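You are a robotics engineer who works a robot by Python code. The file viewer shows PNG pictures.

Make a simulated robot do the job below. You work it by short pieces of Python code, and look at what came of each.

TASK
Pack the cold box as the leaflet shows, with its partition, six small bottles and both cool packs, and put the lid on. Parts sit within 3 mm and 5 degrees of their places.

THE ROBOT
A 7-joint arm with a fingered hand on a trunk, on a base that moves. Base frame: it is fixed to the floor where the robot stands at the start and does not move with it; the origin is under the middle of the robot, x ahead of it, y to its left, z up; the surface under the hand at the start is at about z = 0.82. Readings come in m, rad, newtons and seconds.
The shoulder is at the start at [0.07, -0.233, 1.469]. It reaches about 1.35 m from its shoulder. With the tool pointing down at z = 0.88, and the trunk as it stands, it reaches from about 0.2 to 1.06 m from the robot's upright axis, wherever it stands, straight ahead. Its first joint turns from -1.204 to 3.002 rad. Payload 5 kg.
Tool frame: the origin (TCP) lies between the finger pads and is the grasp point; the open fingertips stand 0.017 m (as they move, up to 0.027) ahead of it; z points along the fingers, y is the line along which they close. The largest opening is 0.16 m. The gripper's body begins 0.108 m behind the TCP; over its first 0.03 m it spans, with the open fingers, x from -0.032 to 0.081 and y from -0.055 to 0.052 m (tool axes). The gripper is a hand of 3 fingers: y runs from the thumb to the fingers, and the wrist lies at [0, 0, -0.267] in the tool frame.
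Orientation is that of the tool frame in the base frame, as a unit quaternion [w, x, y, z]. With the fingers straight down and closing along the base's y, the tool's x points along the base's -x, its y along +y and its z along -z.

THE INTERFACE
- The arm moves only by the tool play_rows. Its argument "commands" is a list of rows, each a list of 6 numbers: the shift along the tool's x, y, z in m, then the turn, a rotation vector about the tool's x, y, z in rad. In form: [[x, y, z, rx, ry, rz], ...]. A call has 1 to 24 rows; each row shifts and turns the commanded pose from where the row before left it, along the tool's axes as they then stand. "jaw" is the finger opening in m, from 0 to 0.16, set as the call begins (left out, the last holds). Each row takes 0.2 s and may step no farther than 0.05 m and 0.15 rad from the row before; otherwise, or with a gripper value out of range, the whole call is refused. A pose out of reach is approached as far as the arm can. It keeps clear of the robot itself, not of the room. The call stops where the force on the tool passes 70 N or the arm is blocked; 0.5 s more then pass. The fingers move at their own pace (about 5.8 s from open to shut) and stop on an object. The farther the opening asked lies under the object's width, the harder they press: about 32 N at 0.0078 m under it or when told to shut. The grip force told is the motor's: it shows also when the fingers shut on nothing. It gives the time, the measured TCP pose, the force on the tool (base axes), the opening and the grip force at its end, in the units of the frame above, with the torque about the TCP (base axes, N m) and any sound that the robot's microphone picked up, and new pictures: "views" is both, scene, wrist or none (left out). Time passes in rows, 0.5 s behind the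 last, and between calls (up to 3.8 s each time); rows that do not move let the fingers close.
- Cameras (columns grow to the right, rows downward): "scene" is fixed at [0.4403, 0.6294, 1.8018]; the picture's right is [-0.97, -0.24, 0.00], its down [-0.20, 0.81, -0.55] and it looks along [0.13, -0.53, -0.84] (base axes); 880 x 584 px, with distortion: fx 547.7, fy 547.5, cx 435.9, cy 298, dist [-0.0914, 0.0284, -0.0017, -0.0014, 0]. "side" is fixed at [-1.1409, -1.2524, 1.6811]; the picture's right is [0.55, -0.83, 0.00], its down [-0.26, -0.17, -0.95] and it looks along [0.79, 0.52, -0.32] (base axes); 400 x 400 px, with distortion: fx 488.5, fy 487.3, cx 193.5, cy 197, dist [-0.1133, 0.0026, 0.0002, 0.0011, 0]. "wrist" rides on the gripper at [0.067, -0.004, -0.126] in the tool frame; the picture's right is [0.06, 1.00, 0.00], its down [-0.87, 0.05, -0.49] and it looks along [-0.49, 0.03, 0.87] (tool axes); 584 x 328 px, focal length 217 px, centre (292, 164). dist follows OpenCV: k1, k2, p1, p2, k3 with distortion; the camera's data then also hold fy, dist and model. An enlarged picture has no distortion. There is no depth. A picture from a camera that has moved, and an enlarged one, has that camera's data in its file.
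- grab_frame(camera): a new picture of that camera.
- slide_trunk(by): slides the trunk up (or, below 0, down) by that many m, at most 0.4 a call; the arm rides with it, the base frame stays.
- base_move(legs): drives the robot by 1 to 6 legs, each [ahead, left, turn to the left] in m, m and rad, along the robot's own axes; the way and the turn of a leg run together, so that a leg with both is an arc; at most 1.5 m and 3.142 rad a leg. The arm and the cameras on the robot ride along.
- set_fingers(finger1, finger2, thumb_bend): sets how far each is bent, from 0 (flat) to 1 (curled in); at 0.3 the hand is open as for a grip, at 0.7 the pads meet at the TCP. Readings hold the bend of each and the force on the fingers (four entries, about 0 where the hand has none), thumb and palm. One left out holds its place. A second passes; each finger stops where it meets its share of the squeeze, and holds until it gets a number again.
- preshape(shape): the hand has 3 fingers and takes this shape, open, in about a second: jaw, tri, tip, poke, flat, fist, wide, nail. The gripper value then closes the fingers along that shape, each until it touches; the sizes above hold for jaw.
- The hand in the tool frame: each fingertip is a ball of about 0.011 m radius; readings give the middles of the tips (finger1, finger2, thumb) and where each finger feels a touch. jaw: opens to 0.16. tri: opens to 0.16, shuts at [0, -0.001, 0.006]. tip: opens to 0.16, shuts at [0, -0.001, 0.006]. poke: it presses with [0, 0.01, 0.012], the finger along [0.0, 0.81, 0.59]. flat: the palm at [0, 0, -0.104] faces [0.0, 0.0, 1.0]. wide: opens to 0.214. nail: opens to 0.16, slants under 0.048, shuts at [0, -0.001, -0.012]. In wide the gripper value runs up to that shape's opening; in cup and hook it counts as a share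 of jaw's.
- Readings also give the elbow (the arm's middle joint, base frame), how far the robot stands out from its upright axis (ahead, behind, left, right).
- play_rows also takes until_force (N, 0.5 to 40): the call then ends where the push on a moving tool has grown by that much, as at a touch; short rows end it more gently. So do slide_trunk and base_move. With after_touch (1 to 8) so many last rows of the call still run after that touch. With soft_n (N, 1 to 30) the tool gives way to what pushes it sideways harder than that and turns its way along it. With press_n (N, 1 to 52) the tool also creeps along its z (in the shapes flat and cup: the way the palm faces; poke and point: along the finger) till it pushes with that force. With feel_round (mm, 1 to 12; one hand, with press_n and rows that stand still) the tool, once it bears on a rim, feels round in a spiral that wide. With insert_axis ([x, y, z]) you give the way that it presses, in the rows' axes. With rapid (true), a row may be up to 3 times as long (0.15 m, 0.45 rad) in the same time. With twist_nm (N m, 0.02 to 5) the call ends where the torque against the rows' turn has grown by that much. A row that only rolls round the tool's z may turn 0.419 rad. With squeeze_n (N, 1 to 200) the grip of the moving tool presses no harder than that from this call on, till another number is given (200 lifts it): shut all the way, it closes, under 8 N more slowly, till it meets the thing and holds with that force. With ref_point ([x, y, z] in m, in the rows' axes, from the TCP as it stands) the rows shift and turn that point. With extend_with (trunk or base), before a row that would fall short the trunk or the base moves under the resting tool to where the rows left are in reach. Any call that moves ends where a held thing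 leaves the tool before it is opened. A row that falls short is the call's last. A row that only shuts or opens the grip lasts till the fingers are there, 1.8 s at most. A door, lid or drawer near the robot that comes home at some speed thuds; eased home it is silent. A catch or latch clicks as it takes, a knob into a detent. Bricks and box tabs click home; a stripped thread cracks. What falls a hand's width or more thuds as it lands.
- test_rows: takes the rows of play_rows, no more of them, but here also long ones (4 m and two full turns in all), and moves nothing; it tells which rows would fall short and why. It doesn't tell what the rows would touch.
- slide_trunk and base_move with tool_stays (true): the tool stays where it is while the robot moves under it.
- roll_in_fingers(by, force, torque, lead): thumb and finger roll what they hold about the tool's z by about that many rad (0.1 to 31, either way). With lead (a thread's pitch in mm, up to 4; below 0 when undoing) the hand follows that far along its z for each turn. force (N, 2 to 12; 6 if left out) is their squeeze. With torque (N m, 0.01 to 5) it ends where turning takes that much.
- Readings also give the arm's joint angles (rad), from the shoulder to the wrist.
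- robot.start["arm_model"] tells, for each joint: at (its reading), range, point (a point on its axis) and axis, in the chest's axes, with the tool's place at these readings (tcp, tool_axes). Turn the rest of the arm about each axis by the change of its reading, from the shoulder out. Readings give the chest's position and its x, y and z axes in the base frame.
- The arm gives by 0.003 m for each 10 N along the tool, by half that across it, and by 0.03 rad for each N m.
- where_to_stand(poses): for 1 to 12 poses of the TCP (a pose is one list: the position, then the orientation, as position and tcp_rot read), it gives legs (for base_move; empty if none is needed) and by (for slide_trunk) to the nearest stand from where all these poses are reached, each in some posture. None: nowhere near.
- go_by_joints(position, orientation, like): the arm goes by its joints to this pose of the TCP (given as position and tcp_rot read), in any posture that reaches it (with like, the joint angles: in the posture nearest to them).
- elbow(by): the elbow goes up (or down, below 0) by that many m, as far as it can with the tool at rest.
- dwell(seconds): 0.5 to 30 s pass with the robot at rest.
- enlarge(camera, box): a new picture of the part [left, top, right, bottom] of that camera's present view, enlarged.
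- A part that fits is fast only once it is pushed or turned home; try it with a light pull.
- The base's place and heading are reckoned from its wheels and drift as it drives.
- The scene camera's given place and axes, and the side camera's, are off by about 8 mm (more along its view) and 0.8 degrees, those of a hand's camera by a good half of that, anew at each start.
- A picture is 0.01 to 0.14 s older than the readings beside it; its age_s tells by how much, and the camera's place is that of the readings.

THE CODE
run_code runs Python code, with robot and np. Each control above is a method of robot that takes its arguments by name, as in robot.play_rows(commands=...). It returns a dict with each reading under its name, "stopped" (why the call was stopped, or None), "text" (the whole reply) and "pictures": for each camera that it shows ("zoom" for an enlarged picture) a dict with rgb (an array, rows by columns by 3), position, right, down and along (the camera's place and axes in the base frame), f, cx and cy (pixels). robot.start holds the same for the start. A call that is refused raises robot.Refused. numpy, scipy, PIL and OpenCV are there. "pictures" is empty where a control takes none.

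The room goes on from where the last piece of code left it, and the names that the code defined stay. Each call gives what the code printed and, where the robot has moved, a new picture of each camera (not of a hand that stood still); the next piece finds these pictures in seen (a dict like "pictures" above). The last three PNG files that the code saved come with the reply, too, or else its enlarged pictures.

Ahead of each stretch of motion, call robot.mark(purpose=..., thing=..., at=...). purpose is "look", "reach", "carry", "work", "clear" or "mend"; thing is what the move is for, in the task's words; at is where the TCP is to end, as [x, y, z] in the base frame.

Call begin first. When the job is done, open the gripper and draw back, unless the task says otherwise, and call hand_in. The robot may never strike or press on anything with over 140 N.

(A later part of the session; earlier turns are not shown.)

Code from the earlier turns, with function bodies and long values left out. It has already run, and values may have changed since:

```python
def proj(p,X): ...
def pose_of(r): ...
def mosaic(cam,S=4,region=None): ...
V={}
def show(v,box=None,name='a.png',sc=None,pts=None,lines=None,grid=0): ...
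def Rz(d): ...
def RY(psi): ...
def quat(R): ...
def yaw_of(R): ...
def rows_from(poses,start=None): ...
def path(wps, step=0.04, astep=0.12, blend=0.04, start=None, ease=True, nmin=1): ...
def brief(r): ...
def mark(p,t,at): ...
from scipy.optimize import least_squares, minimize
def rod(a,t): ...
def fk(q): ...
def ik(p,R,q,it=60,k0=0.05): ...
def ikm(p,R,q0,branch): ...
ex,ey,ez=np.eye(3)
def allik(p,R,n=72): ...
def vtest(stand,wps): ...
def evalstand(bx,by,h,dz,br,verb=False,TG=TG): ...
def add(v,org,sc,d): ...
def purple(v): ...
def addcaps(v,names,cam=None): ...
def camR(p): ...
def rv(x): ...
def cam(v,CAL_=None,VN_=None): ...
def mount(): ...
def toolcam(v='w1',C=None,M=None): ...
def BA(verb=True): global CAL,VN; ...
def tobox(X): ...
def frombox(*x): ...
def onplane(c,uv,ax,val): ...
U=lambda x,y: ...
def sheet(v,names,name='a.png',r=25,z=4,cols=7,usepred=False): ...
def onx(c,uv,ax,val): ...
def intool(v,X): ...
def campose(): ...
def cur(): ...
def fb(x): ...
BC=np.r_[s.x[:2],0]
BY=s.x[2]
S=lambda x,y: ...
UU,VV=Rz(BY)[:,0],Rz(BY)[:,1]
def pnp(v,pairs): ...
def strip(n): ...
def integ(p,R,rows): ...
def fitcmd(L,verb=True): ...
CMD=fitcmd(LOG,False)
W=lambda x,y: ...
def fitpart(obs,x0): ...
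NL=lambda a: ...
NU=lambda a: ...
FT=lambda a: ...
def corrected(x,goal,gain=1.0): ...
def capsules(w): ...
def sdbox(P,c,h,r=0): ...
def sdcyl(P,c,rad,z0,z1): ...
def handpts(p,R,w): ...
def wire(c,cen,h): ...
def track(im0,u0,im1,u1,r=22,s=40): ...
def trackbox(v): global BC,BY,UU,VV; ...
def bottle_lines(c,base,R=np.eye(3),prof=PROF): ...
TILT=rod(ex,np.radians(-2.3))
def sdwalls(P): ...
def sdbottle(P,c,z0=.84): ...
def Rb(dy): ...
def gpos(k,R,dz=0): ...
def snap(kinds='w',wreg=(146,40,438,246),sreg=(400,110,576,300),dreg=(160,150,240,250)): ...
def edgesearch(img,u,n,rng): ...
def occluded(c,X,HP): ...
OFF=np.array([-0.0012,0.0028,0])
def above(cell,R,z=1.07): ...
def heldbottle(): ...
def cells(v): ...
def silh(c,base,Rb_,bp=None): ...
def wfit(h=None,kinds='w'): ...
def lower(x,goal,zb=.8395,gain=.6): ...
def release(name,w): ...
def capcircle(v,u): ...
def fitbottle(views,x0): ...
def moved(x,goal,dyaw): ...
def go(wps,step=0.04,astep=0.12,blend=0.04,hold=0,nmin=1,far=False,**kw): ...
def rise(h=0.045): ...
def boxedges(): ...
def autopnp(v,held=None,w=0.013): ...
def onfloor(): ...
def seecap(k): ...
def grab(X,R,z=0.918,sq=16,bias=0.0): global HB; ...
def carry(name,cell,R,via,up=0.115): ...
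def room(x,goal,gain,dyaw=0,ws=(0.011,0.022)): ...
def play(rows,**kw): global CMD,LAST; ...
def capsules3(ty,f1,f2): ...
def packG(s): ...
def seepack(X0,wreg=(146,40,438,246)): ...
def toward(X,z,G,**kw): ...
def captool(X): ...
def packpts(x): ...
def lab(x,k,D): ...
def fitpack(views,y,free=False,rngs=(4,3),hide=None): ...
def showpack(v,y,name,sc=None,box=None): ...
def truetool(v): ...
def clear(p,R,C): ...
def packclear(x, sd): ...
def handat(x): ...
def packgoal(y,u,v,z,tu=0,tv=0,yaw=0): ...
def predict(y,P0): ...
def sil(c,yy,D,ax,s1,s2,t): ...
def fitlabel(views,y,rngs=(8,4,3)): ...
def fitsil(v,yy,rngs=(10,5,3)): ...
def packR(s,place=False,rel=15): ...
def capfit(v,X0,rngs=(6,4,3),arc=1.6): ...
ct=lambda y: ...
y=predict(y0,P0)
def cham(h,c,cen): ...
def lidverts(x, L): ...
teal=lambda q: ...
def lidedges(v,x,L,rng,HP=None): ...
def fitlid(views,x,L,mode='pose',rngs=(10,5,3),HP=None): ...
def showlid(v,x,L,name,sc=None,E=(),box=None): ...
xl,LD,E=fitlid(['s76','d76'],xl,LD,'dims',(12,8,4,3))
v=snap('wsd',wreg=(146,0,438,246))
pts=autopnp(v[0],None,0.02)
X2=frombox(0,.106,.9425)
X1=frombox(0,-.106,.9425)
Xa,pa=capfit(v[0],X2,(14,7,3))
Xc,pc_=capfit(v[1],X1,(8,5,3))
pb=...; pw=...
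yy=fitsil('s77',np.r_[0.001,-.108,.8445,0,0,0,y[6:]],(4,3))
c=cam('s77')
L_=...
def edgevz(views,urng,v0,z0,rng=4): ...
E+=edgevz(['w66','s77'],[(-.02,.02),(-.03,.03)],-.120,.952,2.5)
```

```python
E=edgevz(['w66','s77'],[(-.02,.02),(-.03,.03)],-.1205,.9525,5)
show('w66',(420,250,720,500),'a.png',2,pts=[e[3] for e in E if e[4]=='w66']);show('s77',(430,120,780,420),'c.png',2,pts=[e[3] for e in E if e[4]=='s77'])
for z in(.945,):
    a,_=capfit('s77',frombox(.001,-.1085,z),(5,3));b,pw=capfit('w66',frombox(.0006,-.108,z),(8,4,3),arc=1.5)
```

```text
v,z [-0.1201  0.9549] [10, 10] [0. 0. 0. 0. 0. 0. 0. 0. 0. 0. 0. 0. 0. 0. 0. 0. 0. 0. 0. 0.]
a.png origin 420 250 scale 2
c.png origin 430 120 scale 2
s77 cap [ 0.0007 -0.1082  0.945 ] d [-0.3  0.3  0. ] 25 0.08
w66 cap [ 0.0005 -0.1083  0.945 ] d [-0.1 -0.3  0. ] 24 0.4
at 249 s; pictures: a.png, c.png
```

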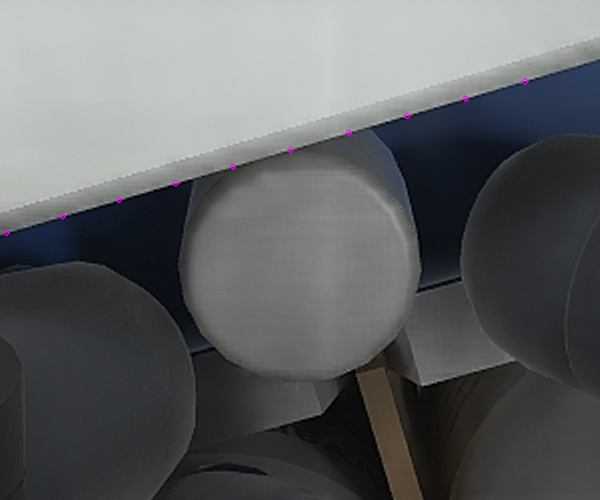

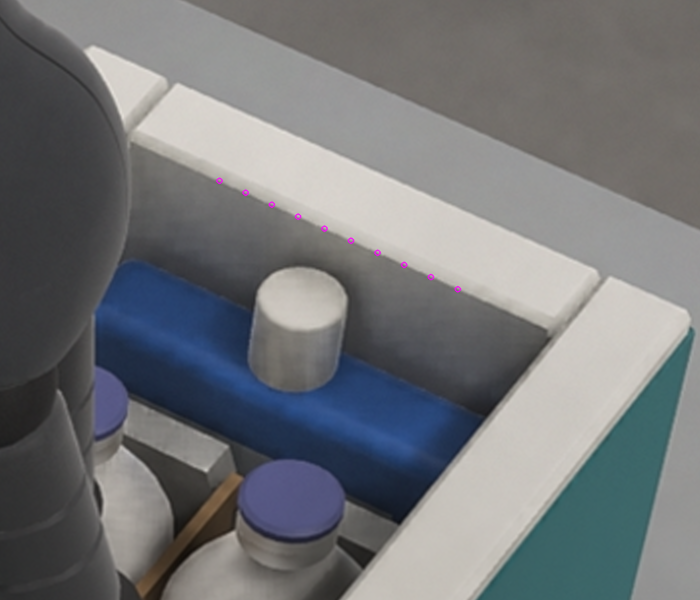

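```python
RL=RY(BY+np.degrees(xl[5])+270)@rod(ex,np.radians(-1.8))
GL=np.array([0,-.0003,.0053])
g=frombox(xl[0],xl[1],.8605)-RL@GL
mark('reach','lid',g)
p,R=CMD
r=go([(p+[0,0,.02]+0.03*VV,R),(frombox(-.012,.28,1.0),Rz(-15)@RL),(g+[0,0,.07],RL),(g+[0,0,.013],RL)],far=True,jaw=0.044)
v=snap('wsd',wreg=(73,0,511,287),sreg=(320,130,576,415),dreg=(110,170,240,260));print(v)
show(v[1],name='b.png');show(v[2],name='c.png')
def handHP(w):
    p,R=campose();C=capsules(w);return np.c_[p+C[:,:3]@R.T,C[:,3]]
xw,_,E=fitlid([v[0]],xl,LD,'flat',(20,10,5,3),handHP(.044));showlid(v[0],xw,LD,'a.png',.8,E)
```

```text
rows 15
t 252.1 pos [0.6275 0.126  0.8775] yaw 159.27 z-axis [-0.0179 -0.0313 -0.9994] F [-0.2, 0.0, 0.7] T [0.03, 0.02, 0.0] w 0.0444 gf 0.0 stop None
   tips [[0.0152, 0.033, 0.0068], [-0.0156, 0.0313, 0.0064], [0.0001, -0.034, 0.0049]] ff [0.0, 0.0, 0.0, 0.0, 0.0, 0.1] q [-0.26, 2.065, -0.853, 2.016, -0.41, 0.065, -1.518]
   > joints allow a turn about the tool's z of: [4.538, -1.571]
   mean pose [0.628  0.1251 0.8779] box [-0.0178  0.3294  0.8779] yaw 159.24 [-0.0179 -0.032  -0.9993] off cmd mm [ 0.5  0.4 -0.9]
['w78', 's78', 'd78']
b.png origin 0 0 scale 0.7017543859649122
c.png origin 0 0 scale 1.794871794871795
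lid [-0.0167  0.3287  0.8287] rot [  0.    -0.   -90.42] {'w78': (140, 1.56)}
a.png origin 0 0 scale 0.8
at 252 s; pictures: scene, wrist, side, b.png, c.png, a.png
```

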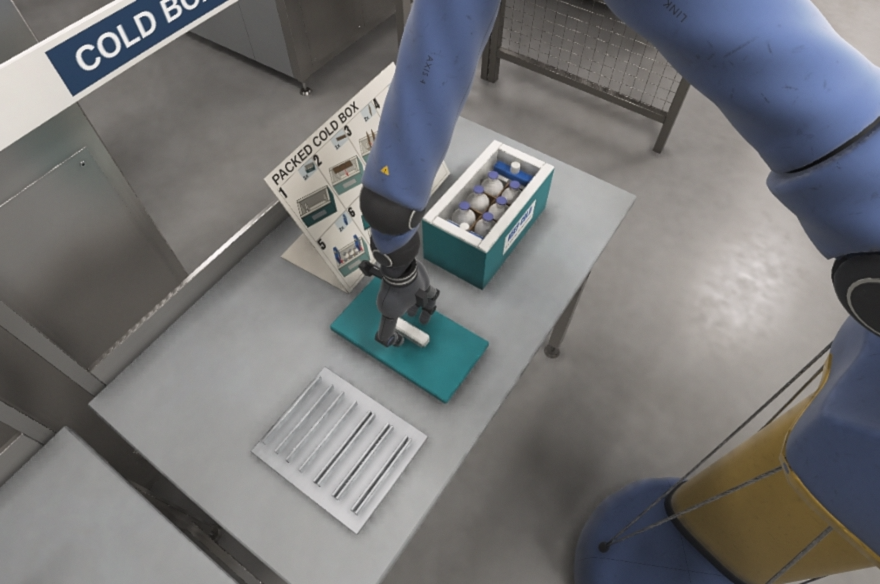

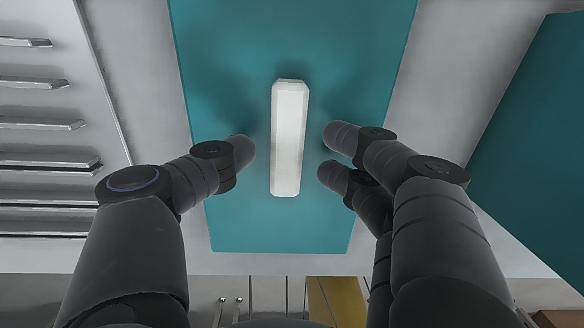

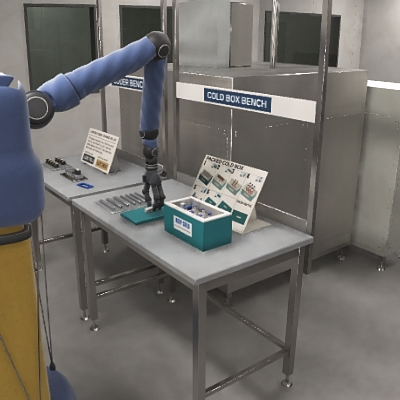

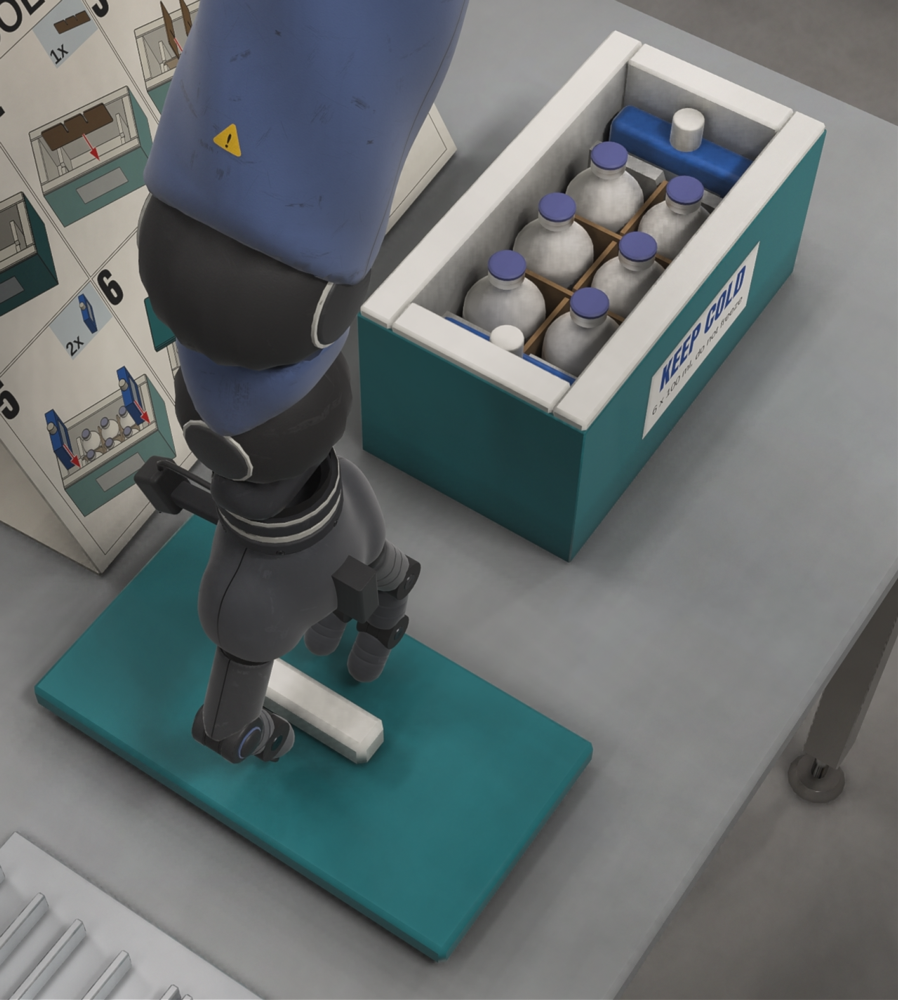

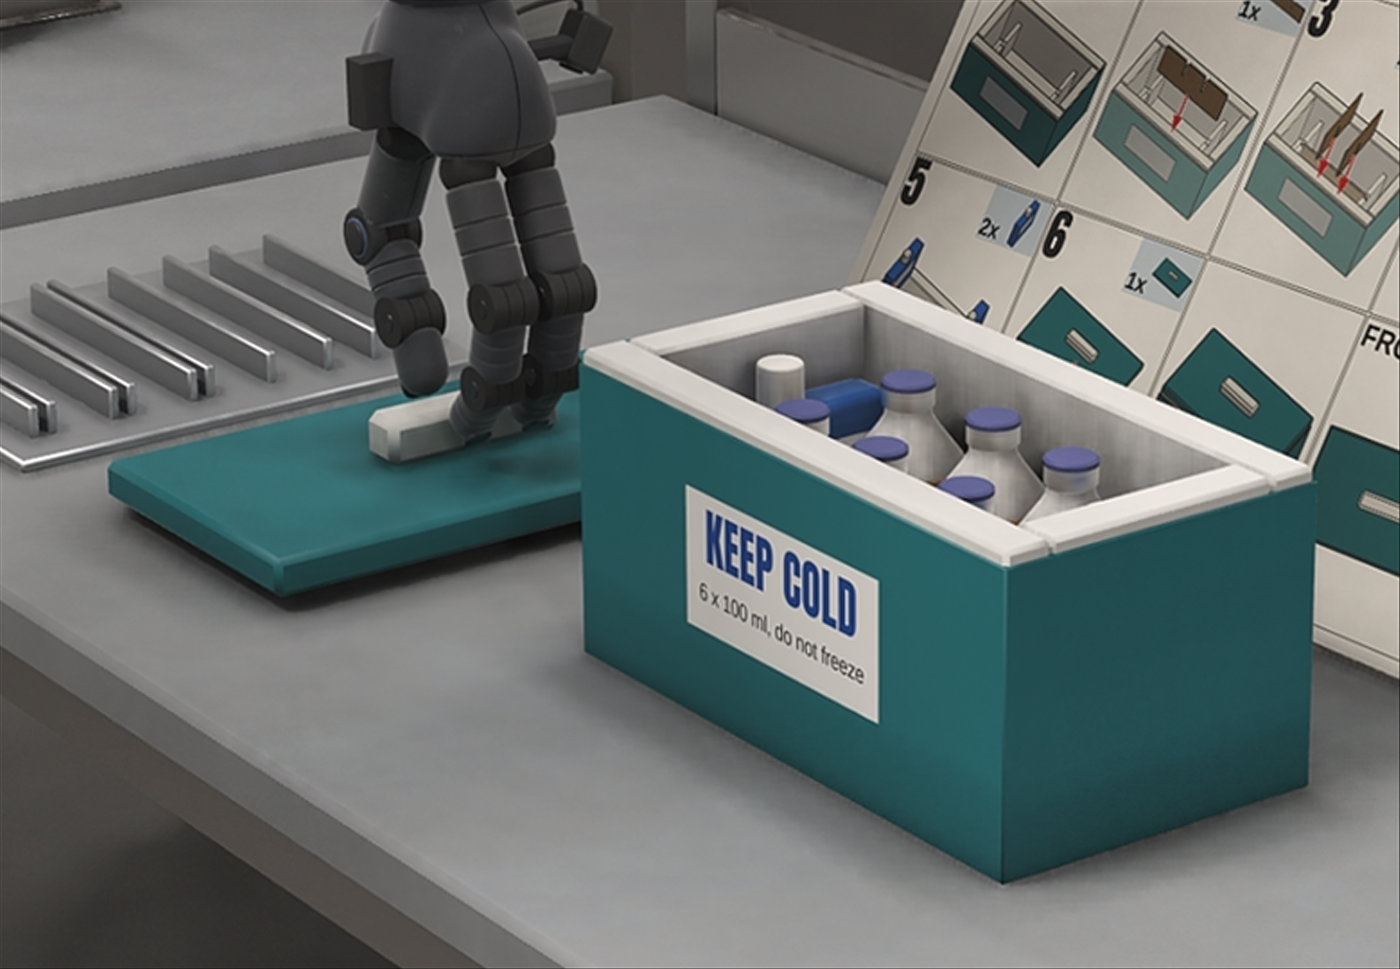

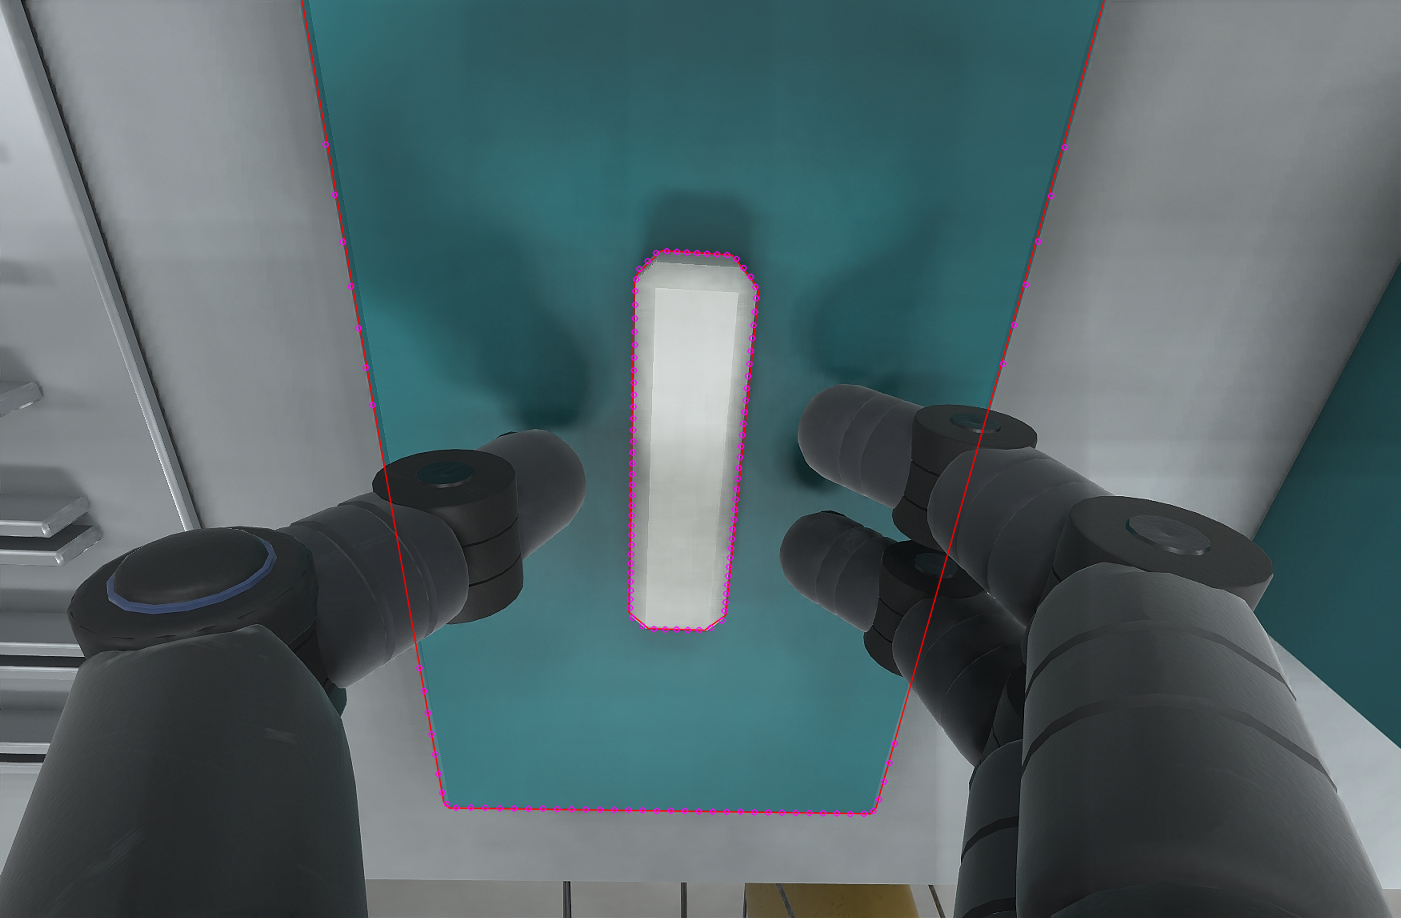

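```python
LD=np.array([.0762,.1422,.0175,.002,.012,.045,.022,.004,0.])
xw,_,E=fitlid(['w78'],xw,LD,'pose',(5,3),handHP(.044))
xs,_,E=fitlid(['s76','d76'],xl,LD,'pose',(4,3))
p,R=CMD
rows=rows_from(path([(p+[0,0,-.0115]+0.0008*UU,R)],step=0.004,start=CMD),CMD)
r=play(rows,until_force=2.0,jaw=0.036)
r=play([[0]*6]*2,jaw=0.0,squeeze_n=25)
v=snap('w',wreg=(73,0,511,287));print(v)
xw,_,E=fitlid([v[0]],xw,LD,'pose',(15,8,4,3),handHP(.024));showlid(v[0],xw,LD,'a.png',.8,E)
```

```text
lid [-0.0164  0.3287  0.8295] rot [  0.17  -0.37 -90.37] {'w78': (141, 0.43)}
lid [-0.0183  0.3291  0.8283] rot [  0.     0.14 -90.18] {'s76': (128, 0.5), 'd76': (43, 0.26)}
t 253.4 pos [0.6303 0.1243 0.8655] yaw 159.27 z-axis [-0.0179 -0.0313 -0.9994] F [1.3, 0.3, 0.5] T [0.03, -0.02, 0.01] w 0.0362 gf 0.0 stop None
   tips [[0.0149, 0.0288, 0.0061], [-0.0152, 0.0283, 0.0066], [-0.0006, -0.0304, 0.0053]] ff [0.0, 0.0, 0.1, 0.0, 0.0, 0.0] q [-0.269, 2.044, -0.846, 2.002, -0.414, 0.058, -1.525]
   > joints allow a turn about the tool's z of: [4.712, -1.571]
   mean pose [0.6305 0.1238 0.866 ] box [-0.015   0.3291  0.866 ] yaw 159.26 [-0.0178 -0.0323 -0.9993] off cmd mm [ 2.3 -0.6 -1.3]
t 254.8 pos [0.63   0.124  0.8667] yaw 159.27 z-axis [-0.0179 -0.0313 -0.9994] F [-0.8, 0.2, 0.1] T [-0.04, 0.01, 0.01] w 0.0209 gf 25.2 stop None
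   tips [[0.0152, 0.0186, 0.0061], [-0.0146, 0.0193, 0.0064], [0.0, -0.0205, 0.0037]] ff [11.6, 11.5, 0.0, 0.1, 23.0, 0.0] q [-0.271, 2.044, -0.845, 2.002, -0.414, 0.058, -1.525]
   > mean force: [0.06, -0.01, 0.18]
   > touch: [[0.015, 0.0117, 0.0064], [-0.0148, 0.0126, 0.0065], [-0.0002, -0.012, 0.0044]]
   > joints allow a turn about the tool's z of: [4.712, -1.571]
   mean pose [0.6303 0.1236 0.8664] box [-0.0151  0.3289  0.8664] yaw 159.26 [-0.0179 -0.0323 -0.9993] off cmd mm [ 2.1 -0.8 -0.9]
['w79']
lid [-0.0162  0.3285  0.828 ] rot [  0.22  -0.15 -90.32] {'w79': (100, 0.2)}
a.png origin 0 0 scale 0.8
at 255 s; pictures: scene, wrist, side, a.png
```

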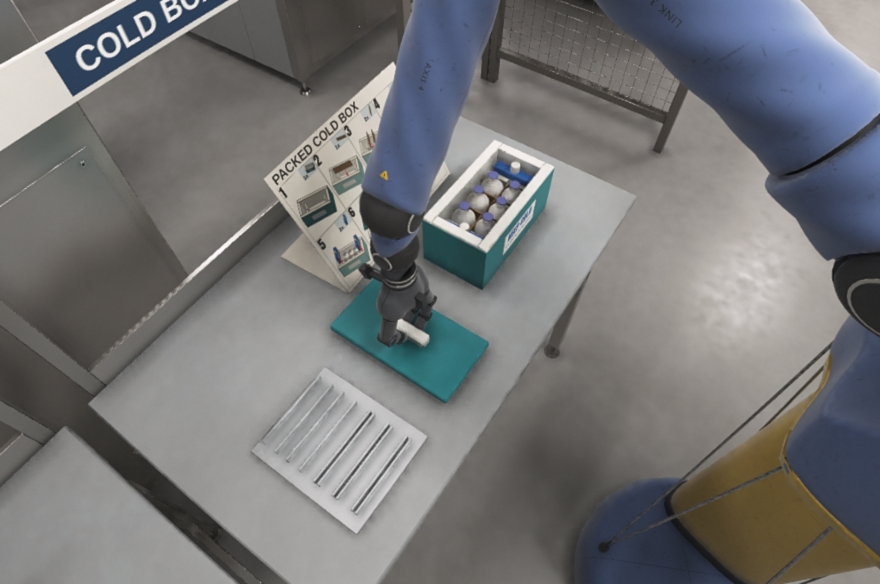

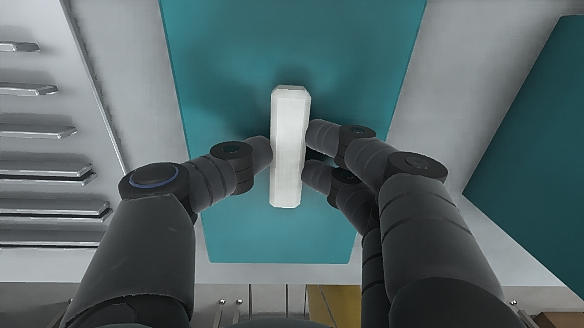

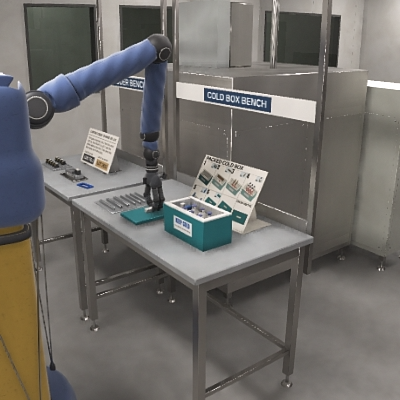

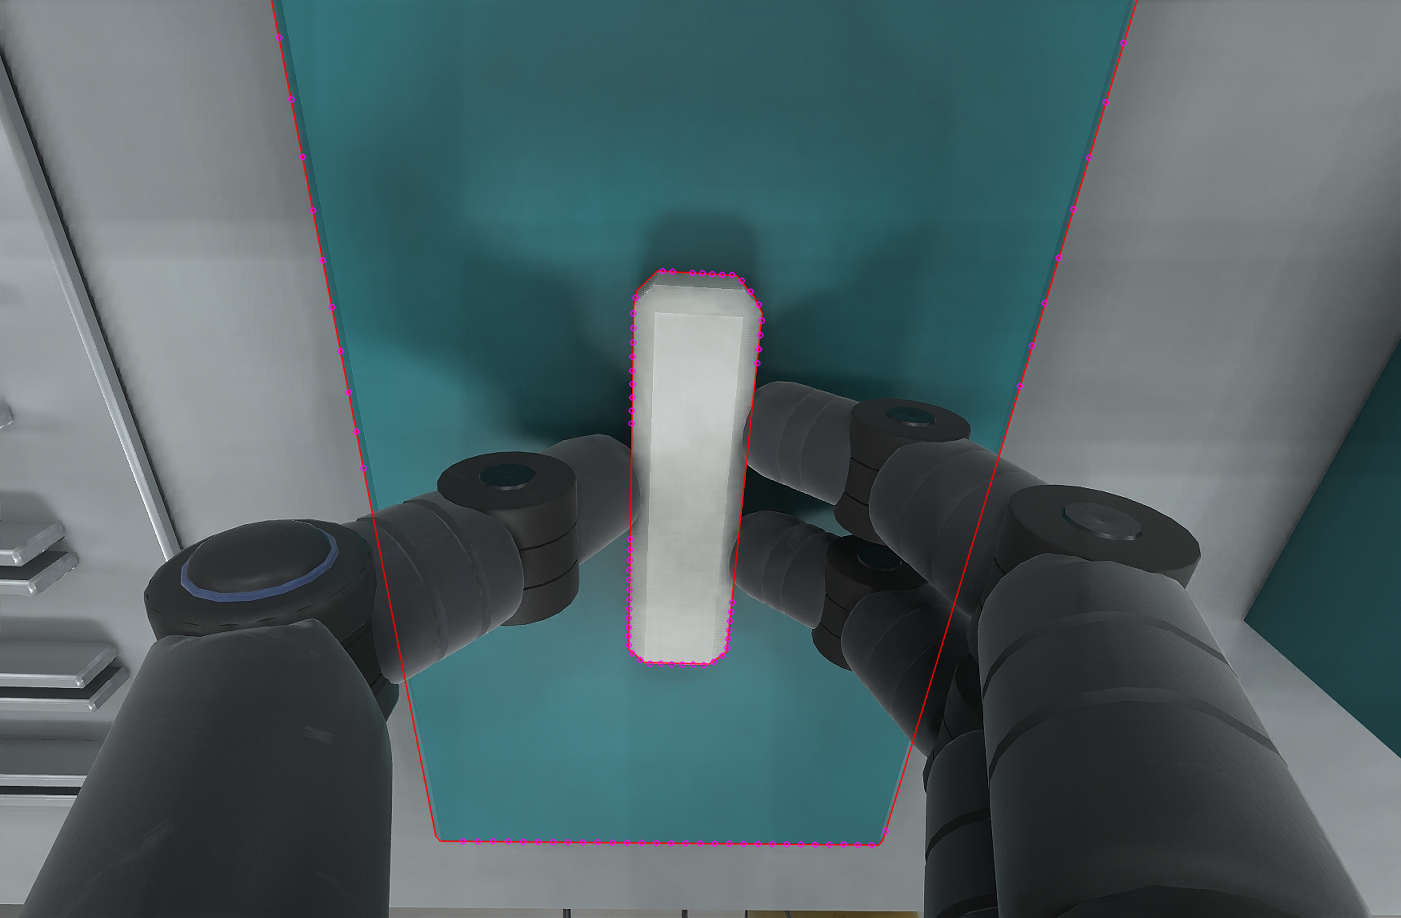

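```python
p,R=CMD;pm,Rm=cur()
dyaw=-(np.degrees(xw[5])+180);RPL=Rz(dyaw)@R
rel=Rz(dyaw)@(pm-frombox(*xw[:3]))
fin=frombox(0,0,.957)+rel+OFF*0.5;print(fin,tobox(fin))
mark('carry','lid',fin)
ps=path([(p+[0,0,.02],R)],0.01,start=CMD);st=ps[-1]
ps+=path([(p+[0,0,.06],R),(np.r_[p[:2],1.04],Rz(-25)@R),(np.r_[(fin+0.06*VV)[:2],1.05],Rz(6)@RPL),(np.r_[fin[:2],1.045],RPL),(np.r_[fin[:2],1.018],RPL)],0.03,0.09,0.03,start=st)
rows=rows_from(ps,CMD);t=robot.test_rows(commands=rows_from(ps[:-1][::2]+ps[-1:],CMD))['text'];print(len(rows),t)
G=np.array([[a,b,c] for a in np.linspace(-.077,.077,9) for b in np.linspace(-.143,.143,15) for c in(-.008,)])
W0=np.array([frombox(*(xw[:3]+rv(xw[3:])@g_)) for g_ in G])
print([round(float(sdwalls(((W0-pm)@(R_@R.T).T+p_-BC)@Rz(BY)).min()),3) for p_,R_ in ps])
assert t.startswith('every')
r=play(rows)
v=snap('wsd',wreg=(73,0,511,287),sreg=(400,110,576,300),dreg=(150,170,250,260));print(v)
x0=np.r_[tobox(cur()[0]-rel)-[0,.001,.002],0,0,0]
xs,_,E=fitlid(v[1:],x0,LD,'pose',(12,6,4,3),handHP(.024));showlid(v[1],xs,LD,'a.png',None,E);showlid(v[2],xs,LD,'b.png',None,E)
xw2,_,E=fitlid([v[0]],x0+[0,.001,.002,0,0,0],LD,'pose',(20,8,4,3),handHP(.024));showlid(v[0],xw2,LD,'c.png',.7,E)
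```

```text
[ 0.5292 -0.1897  0.9954] [-0.0007 -0.      0.9954]
26 every row is in reach
fingertips at the last pose, as now bent (base frame): [[0.507, -0.197, 1.013], [0.517, -0.168, 1.013], [0.549, -0.196, 1.014]]
[0.108, 0.108, 0.108, 0.108, 0.108, 0.108, 0.1, 0.089, 0.077, 0.067, 0.057, 0.046, 0.042, 0.043, 0.043, 0.044, 0.045, 0.046, 0.046, 0.047, 0.048, 0.049, 0.048, 0.046, 0.032, 0.017]
t 261.9 pos [ 0.5287 -0.1866  1.0165] yaw 69.38 z-axis [-0.0363  0.0138 -0.9992] F [-0.4, -0.5, -1.6] T [-0.04, 0.0, 0.0] w 0.0204 gf 24.8 stop None
   tips [[0.0152, 0.0186, 0.0061], [-0.0146, 0.0193, 0.0064], [0.0, -0.0205, 0.0037]] ff [11.4, 11.6, 0.1, 0.0, 22.9, 0.0] q [0.351, 2.353, -1.716, 1.983, -0.278, 0.356, -0.459]
   > touch: [[0.0153, 0.0108, 0.006], [-0.0154, 0.0109, 0.0063], [-0.0003, -0.0117, 0.0047]]
   > joints allow a turn about the tool's z of: [3.665, -2.793]
   mean pose [ 0.5289 -0.1866  1.0164] box [-0.0021  0.0027  1.0164] yaw 69.38 [-0.0364  0.0132 -0.9992] off cmd mm [-0.3  3.1 -1.6]
['w80', 's80', 'd80']
lid [-0.      0.0017  0.9777] rot [-0.33 -0.12 -0.21] {'s80': (109, 0.02), 'd80': (60, 0.48)}
a.png origin 0 0 scale 1.0526315789473684
b.png origin 0 0 scale 1.8518518518518519
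lid [-0.0019  0.0041  0.9782] rot [-0.65 -0.13 -0.19] {'w80': (99, 0.48)}
c.png origin 0 0 scale 0.7
at 262 s; pictures: scene, wrist, side, a.png, b.png, c.png
```

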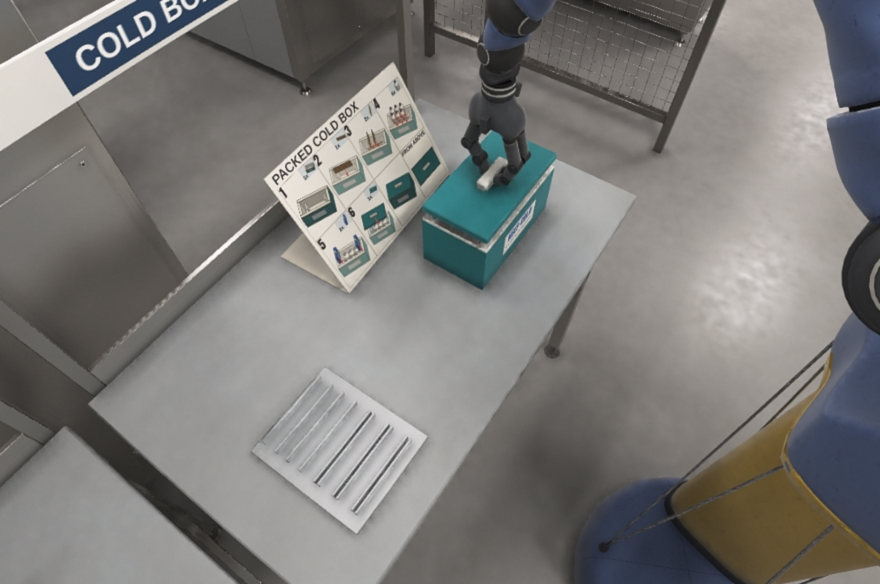

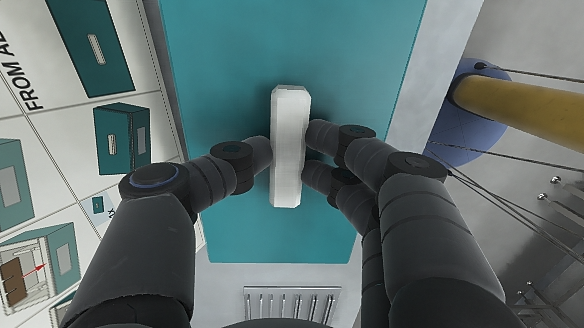

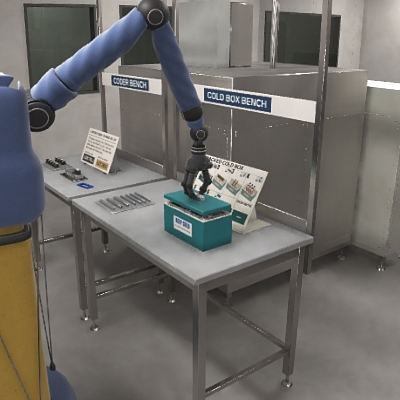

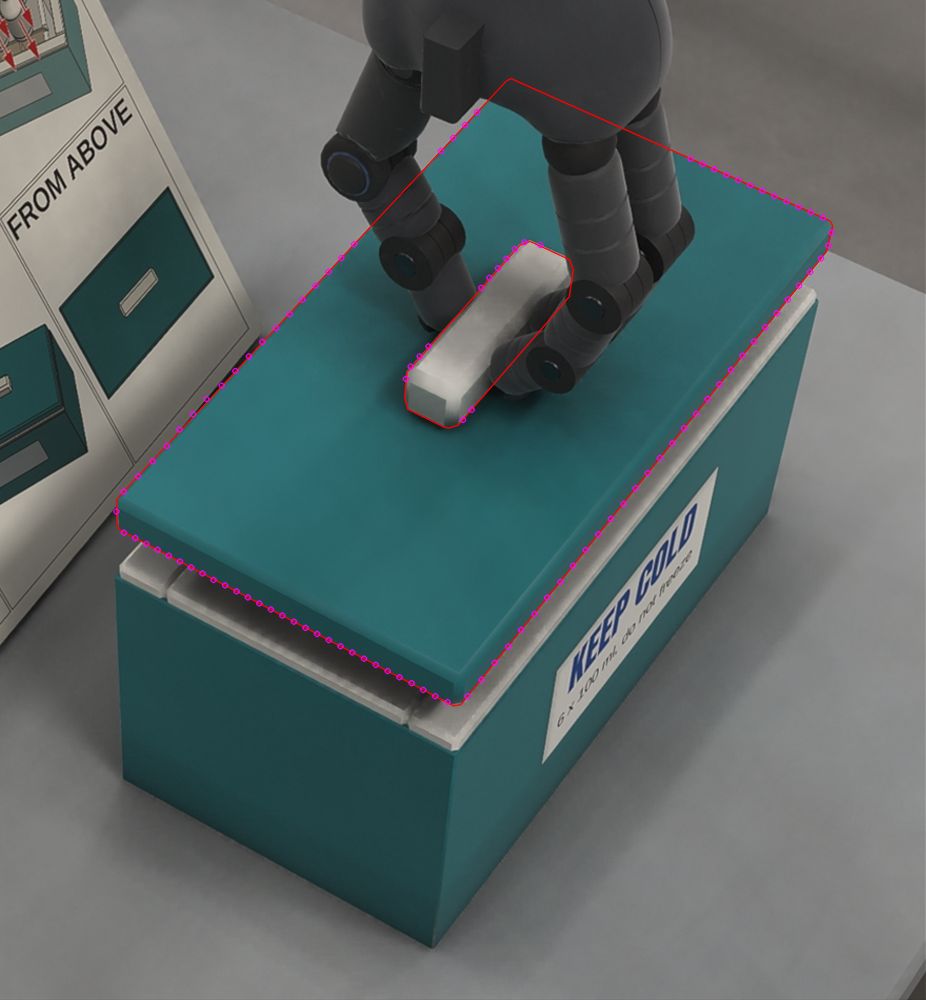

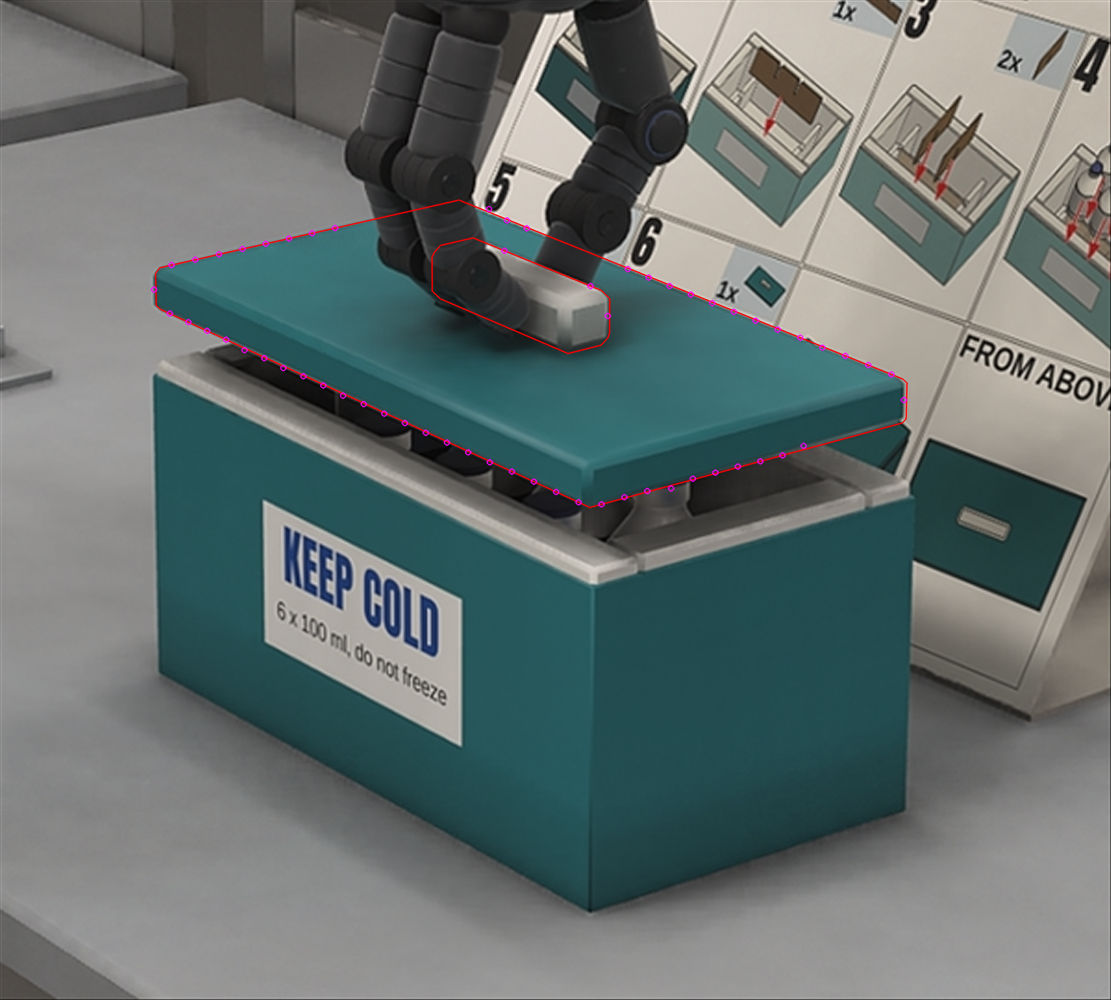

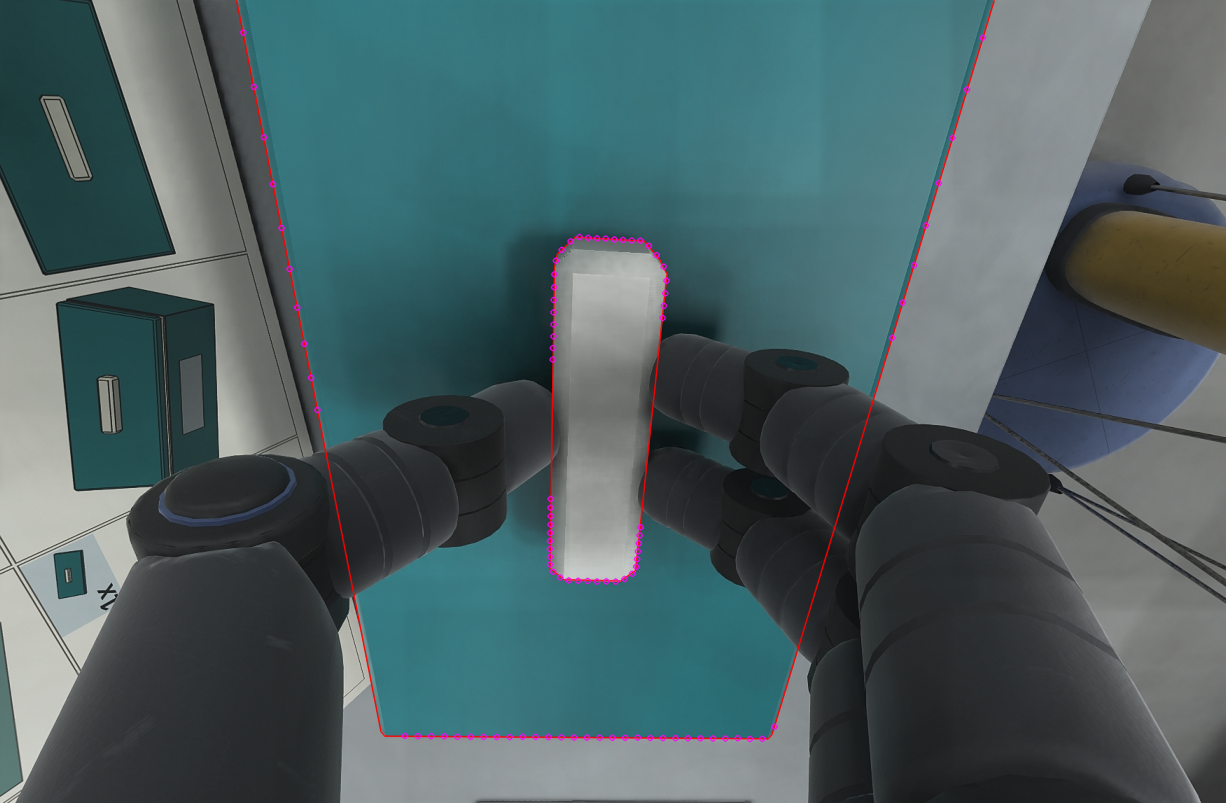

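```python
r=go([packgoal(xs,0,0.0002,.9675)],step=0.004)
v=snap('sd',sreg=(400,110,576,300),dreg=(150,170,250,260));print(v)
xs,_,E=fitlid(v,np.r_[0,0,.9675,0,0,0],LD,'pose',(8,5,4,3),handHP(.024));showlid(v[0],xs,LD,'a.png',None,E);showlid(v[1],xs,LD,'b.png',None,E)
```

```text
t 263.9 pos [ 0.53   -0.1883  1.0073] yaw 69.38 z-axis [-0.0363  0.0138 -0.9992] F [0.2, -0.1, -1.2] T [0.0, -0.03, 0.01] w 0.0204 gf 25.3 stop None
   tips [[0.0152, 0.0186, 0.0061], [-0.0146, 0.0193, 0.0064], [0.0, -0.0205, 0.0037]] ff [11.4, 11.5, 0.0, 0.1, 22.9, 0.0] q [0.354, 2.337, -1.724, 1.976, -0.272, 0.349, -0.461]
   > touch: [[0.0152, 0.0112, 0.0053], [-0.0144, 0.0114, 0.0061], [-0.0002, -0.0127, 0.0053]]
   > joints allow a turn about the tool's z of: [3.665, -2.793]
   mean pose [ 0.5306 -0.1888  1.0072] box [0.0003 0.0013 1.0072] yaw 69.34 [-0.0373  0.0134 -0.9992] off cmd mm [2.  1.  0.2]
['s81', 'd81']
lid [0.001  0.0008 0.9687] rot [-0.33 -0.14 -0.2 ] {'s81': (110, 0.06), 'd81': (62, 0.48)}
a.png origin 0 0 scale 1.0526315789473684
b.png origin 0 0 scale 1.8518518518518519
at 264 s; pictures: scene, wrist, side, a.png, b.png
```

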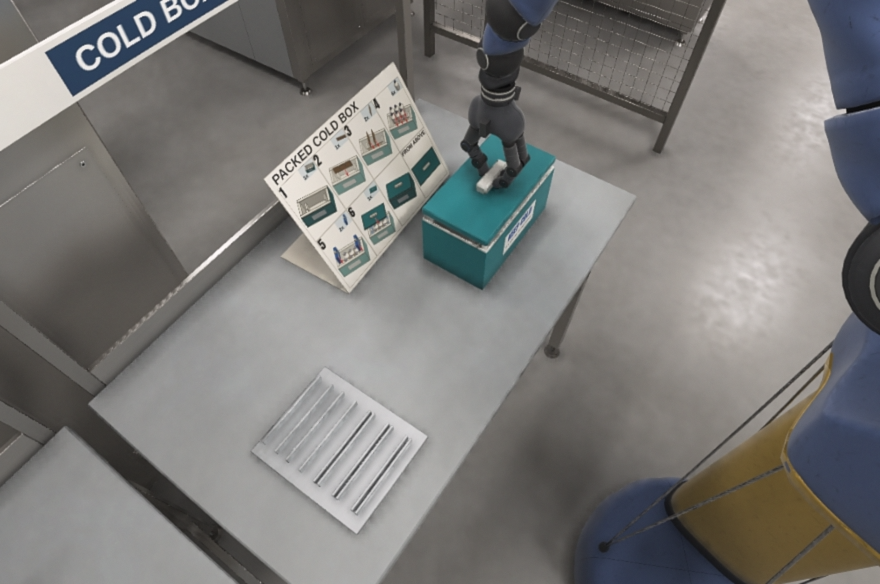

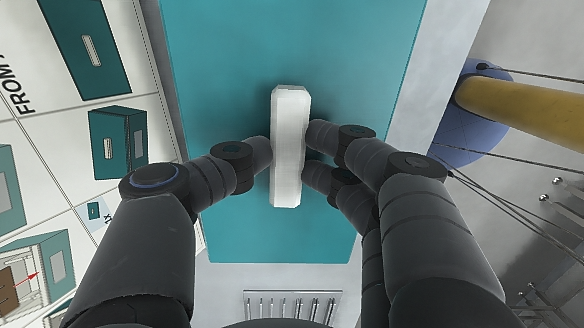

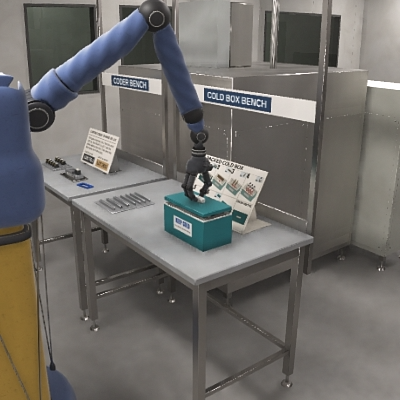

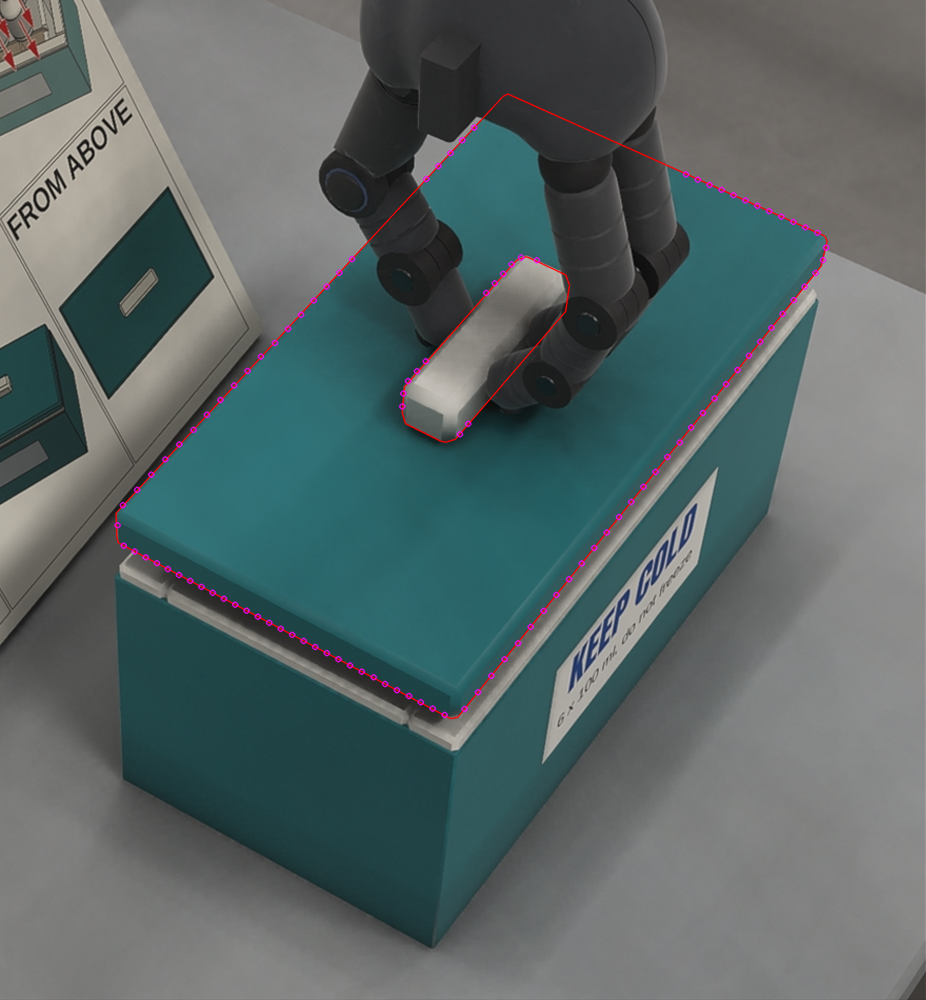

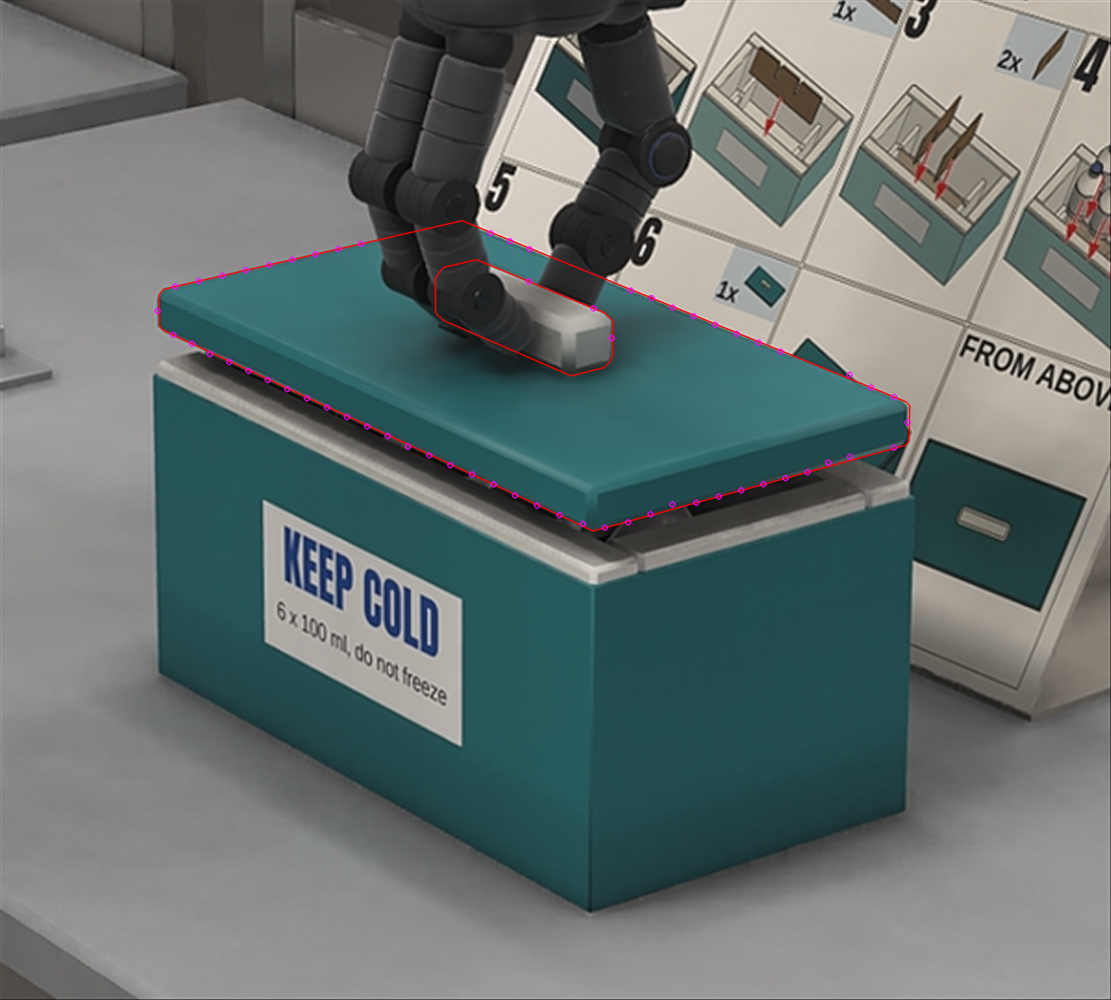

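```python
p,R=CMD;d=-0.0008*UU-0.0006*VV
rows=rows_from(path([(p+d+[0,0,-.0025],R),(p+d+[0,0,-.016],R)],step=0.0025,blend=0.001,start=CMD),CMD)
r=play(rows,until_force=6.0);print(r['text'][-400:])
v=snap('sd',sreg=(400,110,576,300),dreg=(150,170,250,260));print(v)
xs,_,E=fitlid(v,np.r_[0,0,cur()[0][2]-.0385,0,0,0],LD,'pose',(8,5,4,3),handHP(.024));showlid(v[0],xs,LD,'a.png',None,E);show(v[1],name='b.png')
```

```text
t 266.2 pos [ 0.5281 -0.1909  0.9943] yaw 69.38 z-axis [-0.0363  0.0138 -0.9992] F [0.8, -0.7, -0.6] T [0.04, -0.03, 0.01] w 0.0205 gf 25.2 stop stopped in row 8: the force on the tool changed by as much as was asked; the commanded pose now lies on the row's line, as far along as the tool got
   tips [[0.0152, 0.0186, 0.0061], [-0.0146, 0.0193, 0.0064], [0.0, -0.0205, 0.0037]] ff [11.0, 11.5, 0.1, 0.0, 23.6, 0.0] q [0.361, 2.318, -1.74, 1.97, -0.264, 0.333, -0.463]
   > touch: [[0.0155, 0.011, 0.0054], [-0.0151, 0.0106, 0.0055], [-0.0003, -0.0132, 0.0033]]
   > joints allow a turn about the tool's z of: [3.665, -2.793]
   > stopped in row 8: the force on the tool changed by as much as was asked; the commanded pose now lies on the row's line, as far along as the tool got
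   mean pose [ 0.5284 -0.1911  0.9938] box [-0.001  -0.0017  0.9938] yaw 69.37 [-0.037   0.0135 -0.9992] off cmd mm [ 0.7 -1.1  2.8]
 travel left (down, up): [-0.799, 0.141]
robot x, y, heading: [-0.1789, 0.3208, 0.95]
stands out: [0.28, 0.28, 0.28, 0.951]
chest position: [-0.1732, 0.3132, 1.408]
chest axes: [[0.5836, 0.812, 0.0001], [-0.812, 0.5836, 0.0066], [0.0053, -0.004, 1.0]]
stopped in row 8: the force on the tool changed by as much as was asked; the commanded pose now lies on the row's line, as far along as the tool got
['s82', 'd82']
lid [-0.0004 -0.0006  0.9562] rot [0.01 0.07 0.05] {'s82': (110, 0.02), 'd82': (57, 0.06)}
a.png origin 0 0 scale 1.0526315789473684
b.png origin 0 0 scale 1.8518518518518519
at 266 s; pictures: scene, wrist, side, a.png, b.png
```

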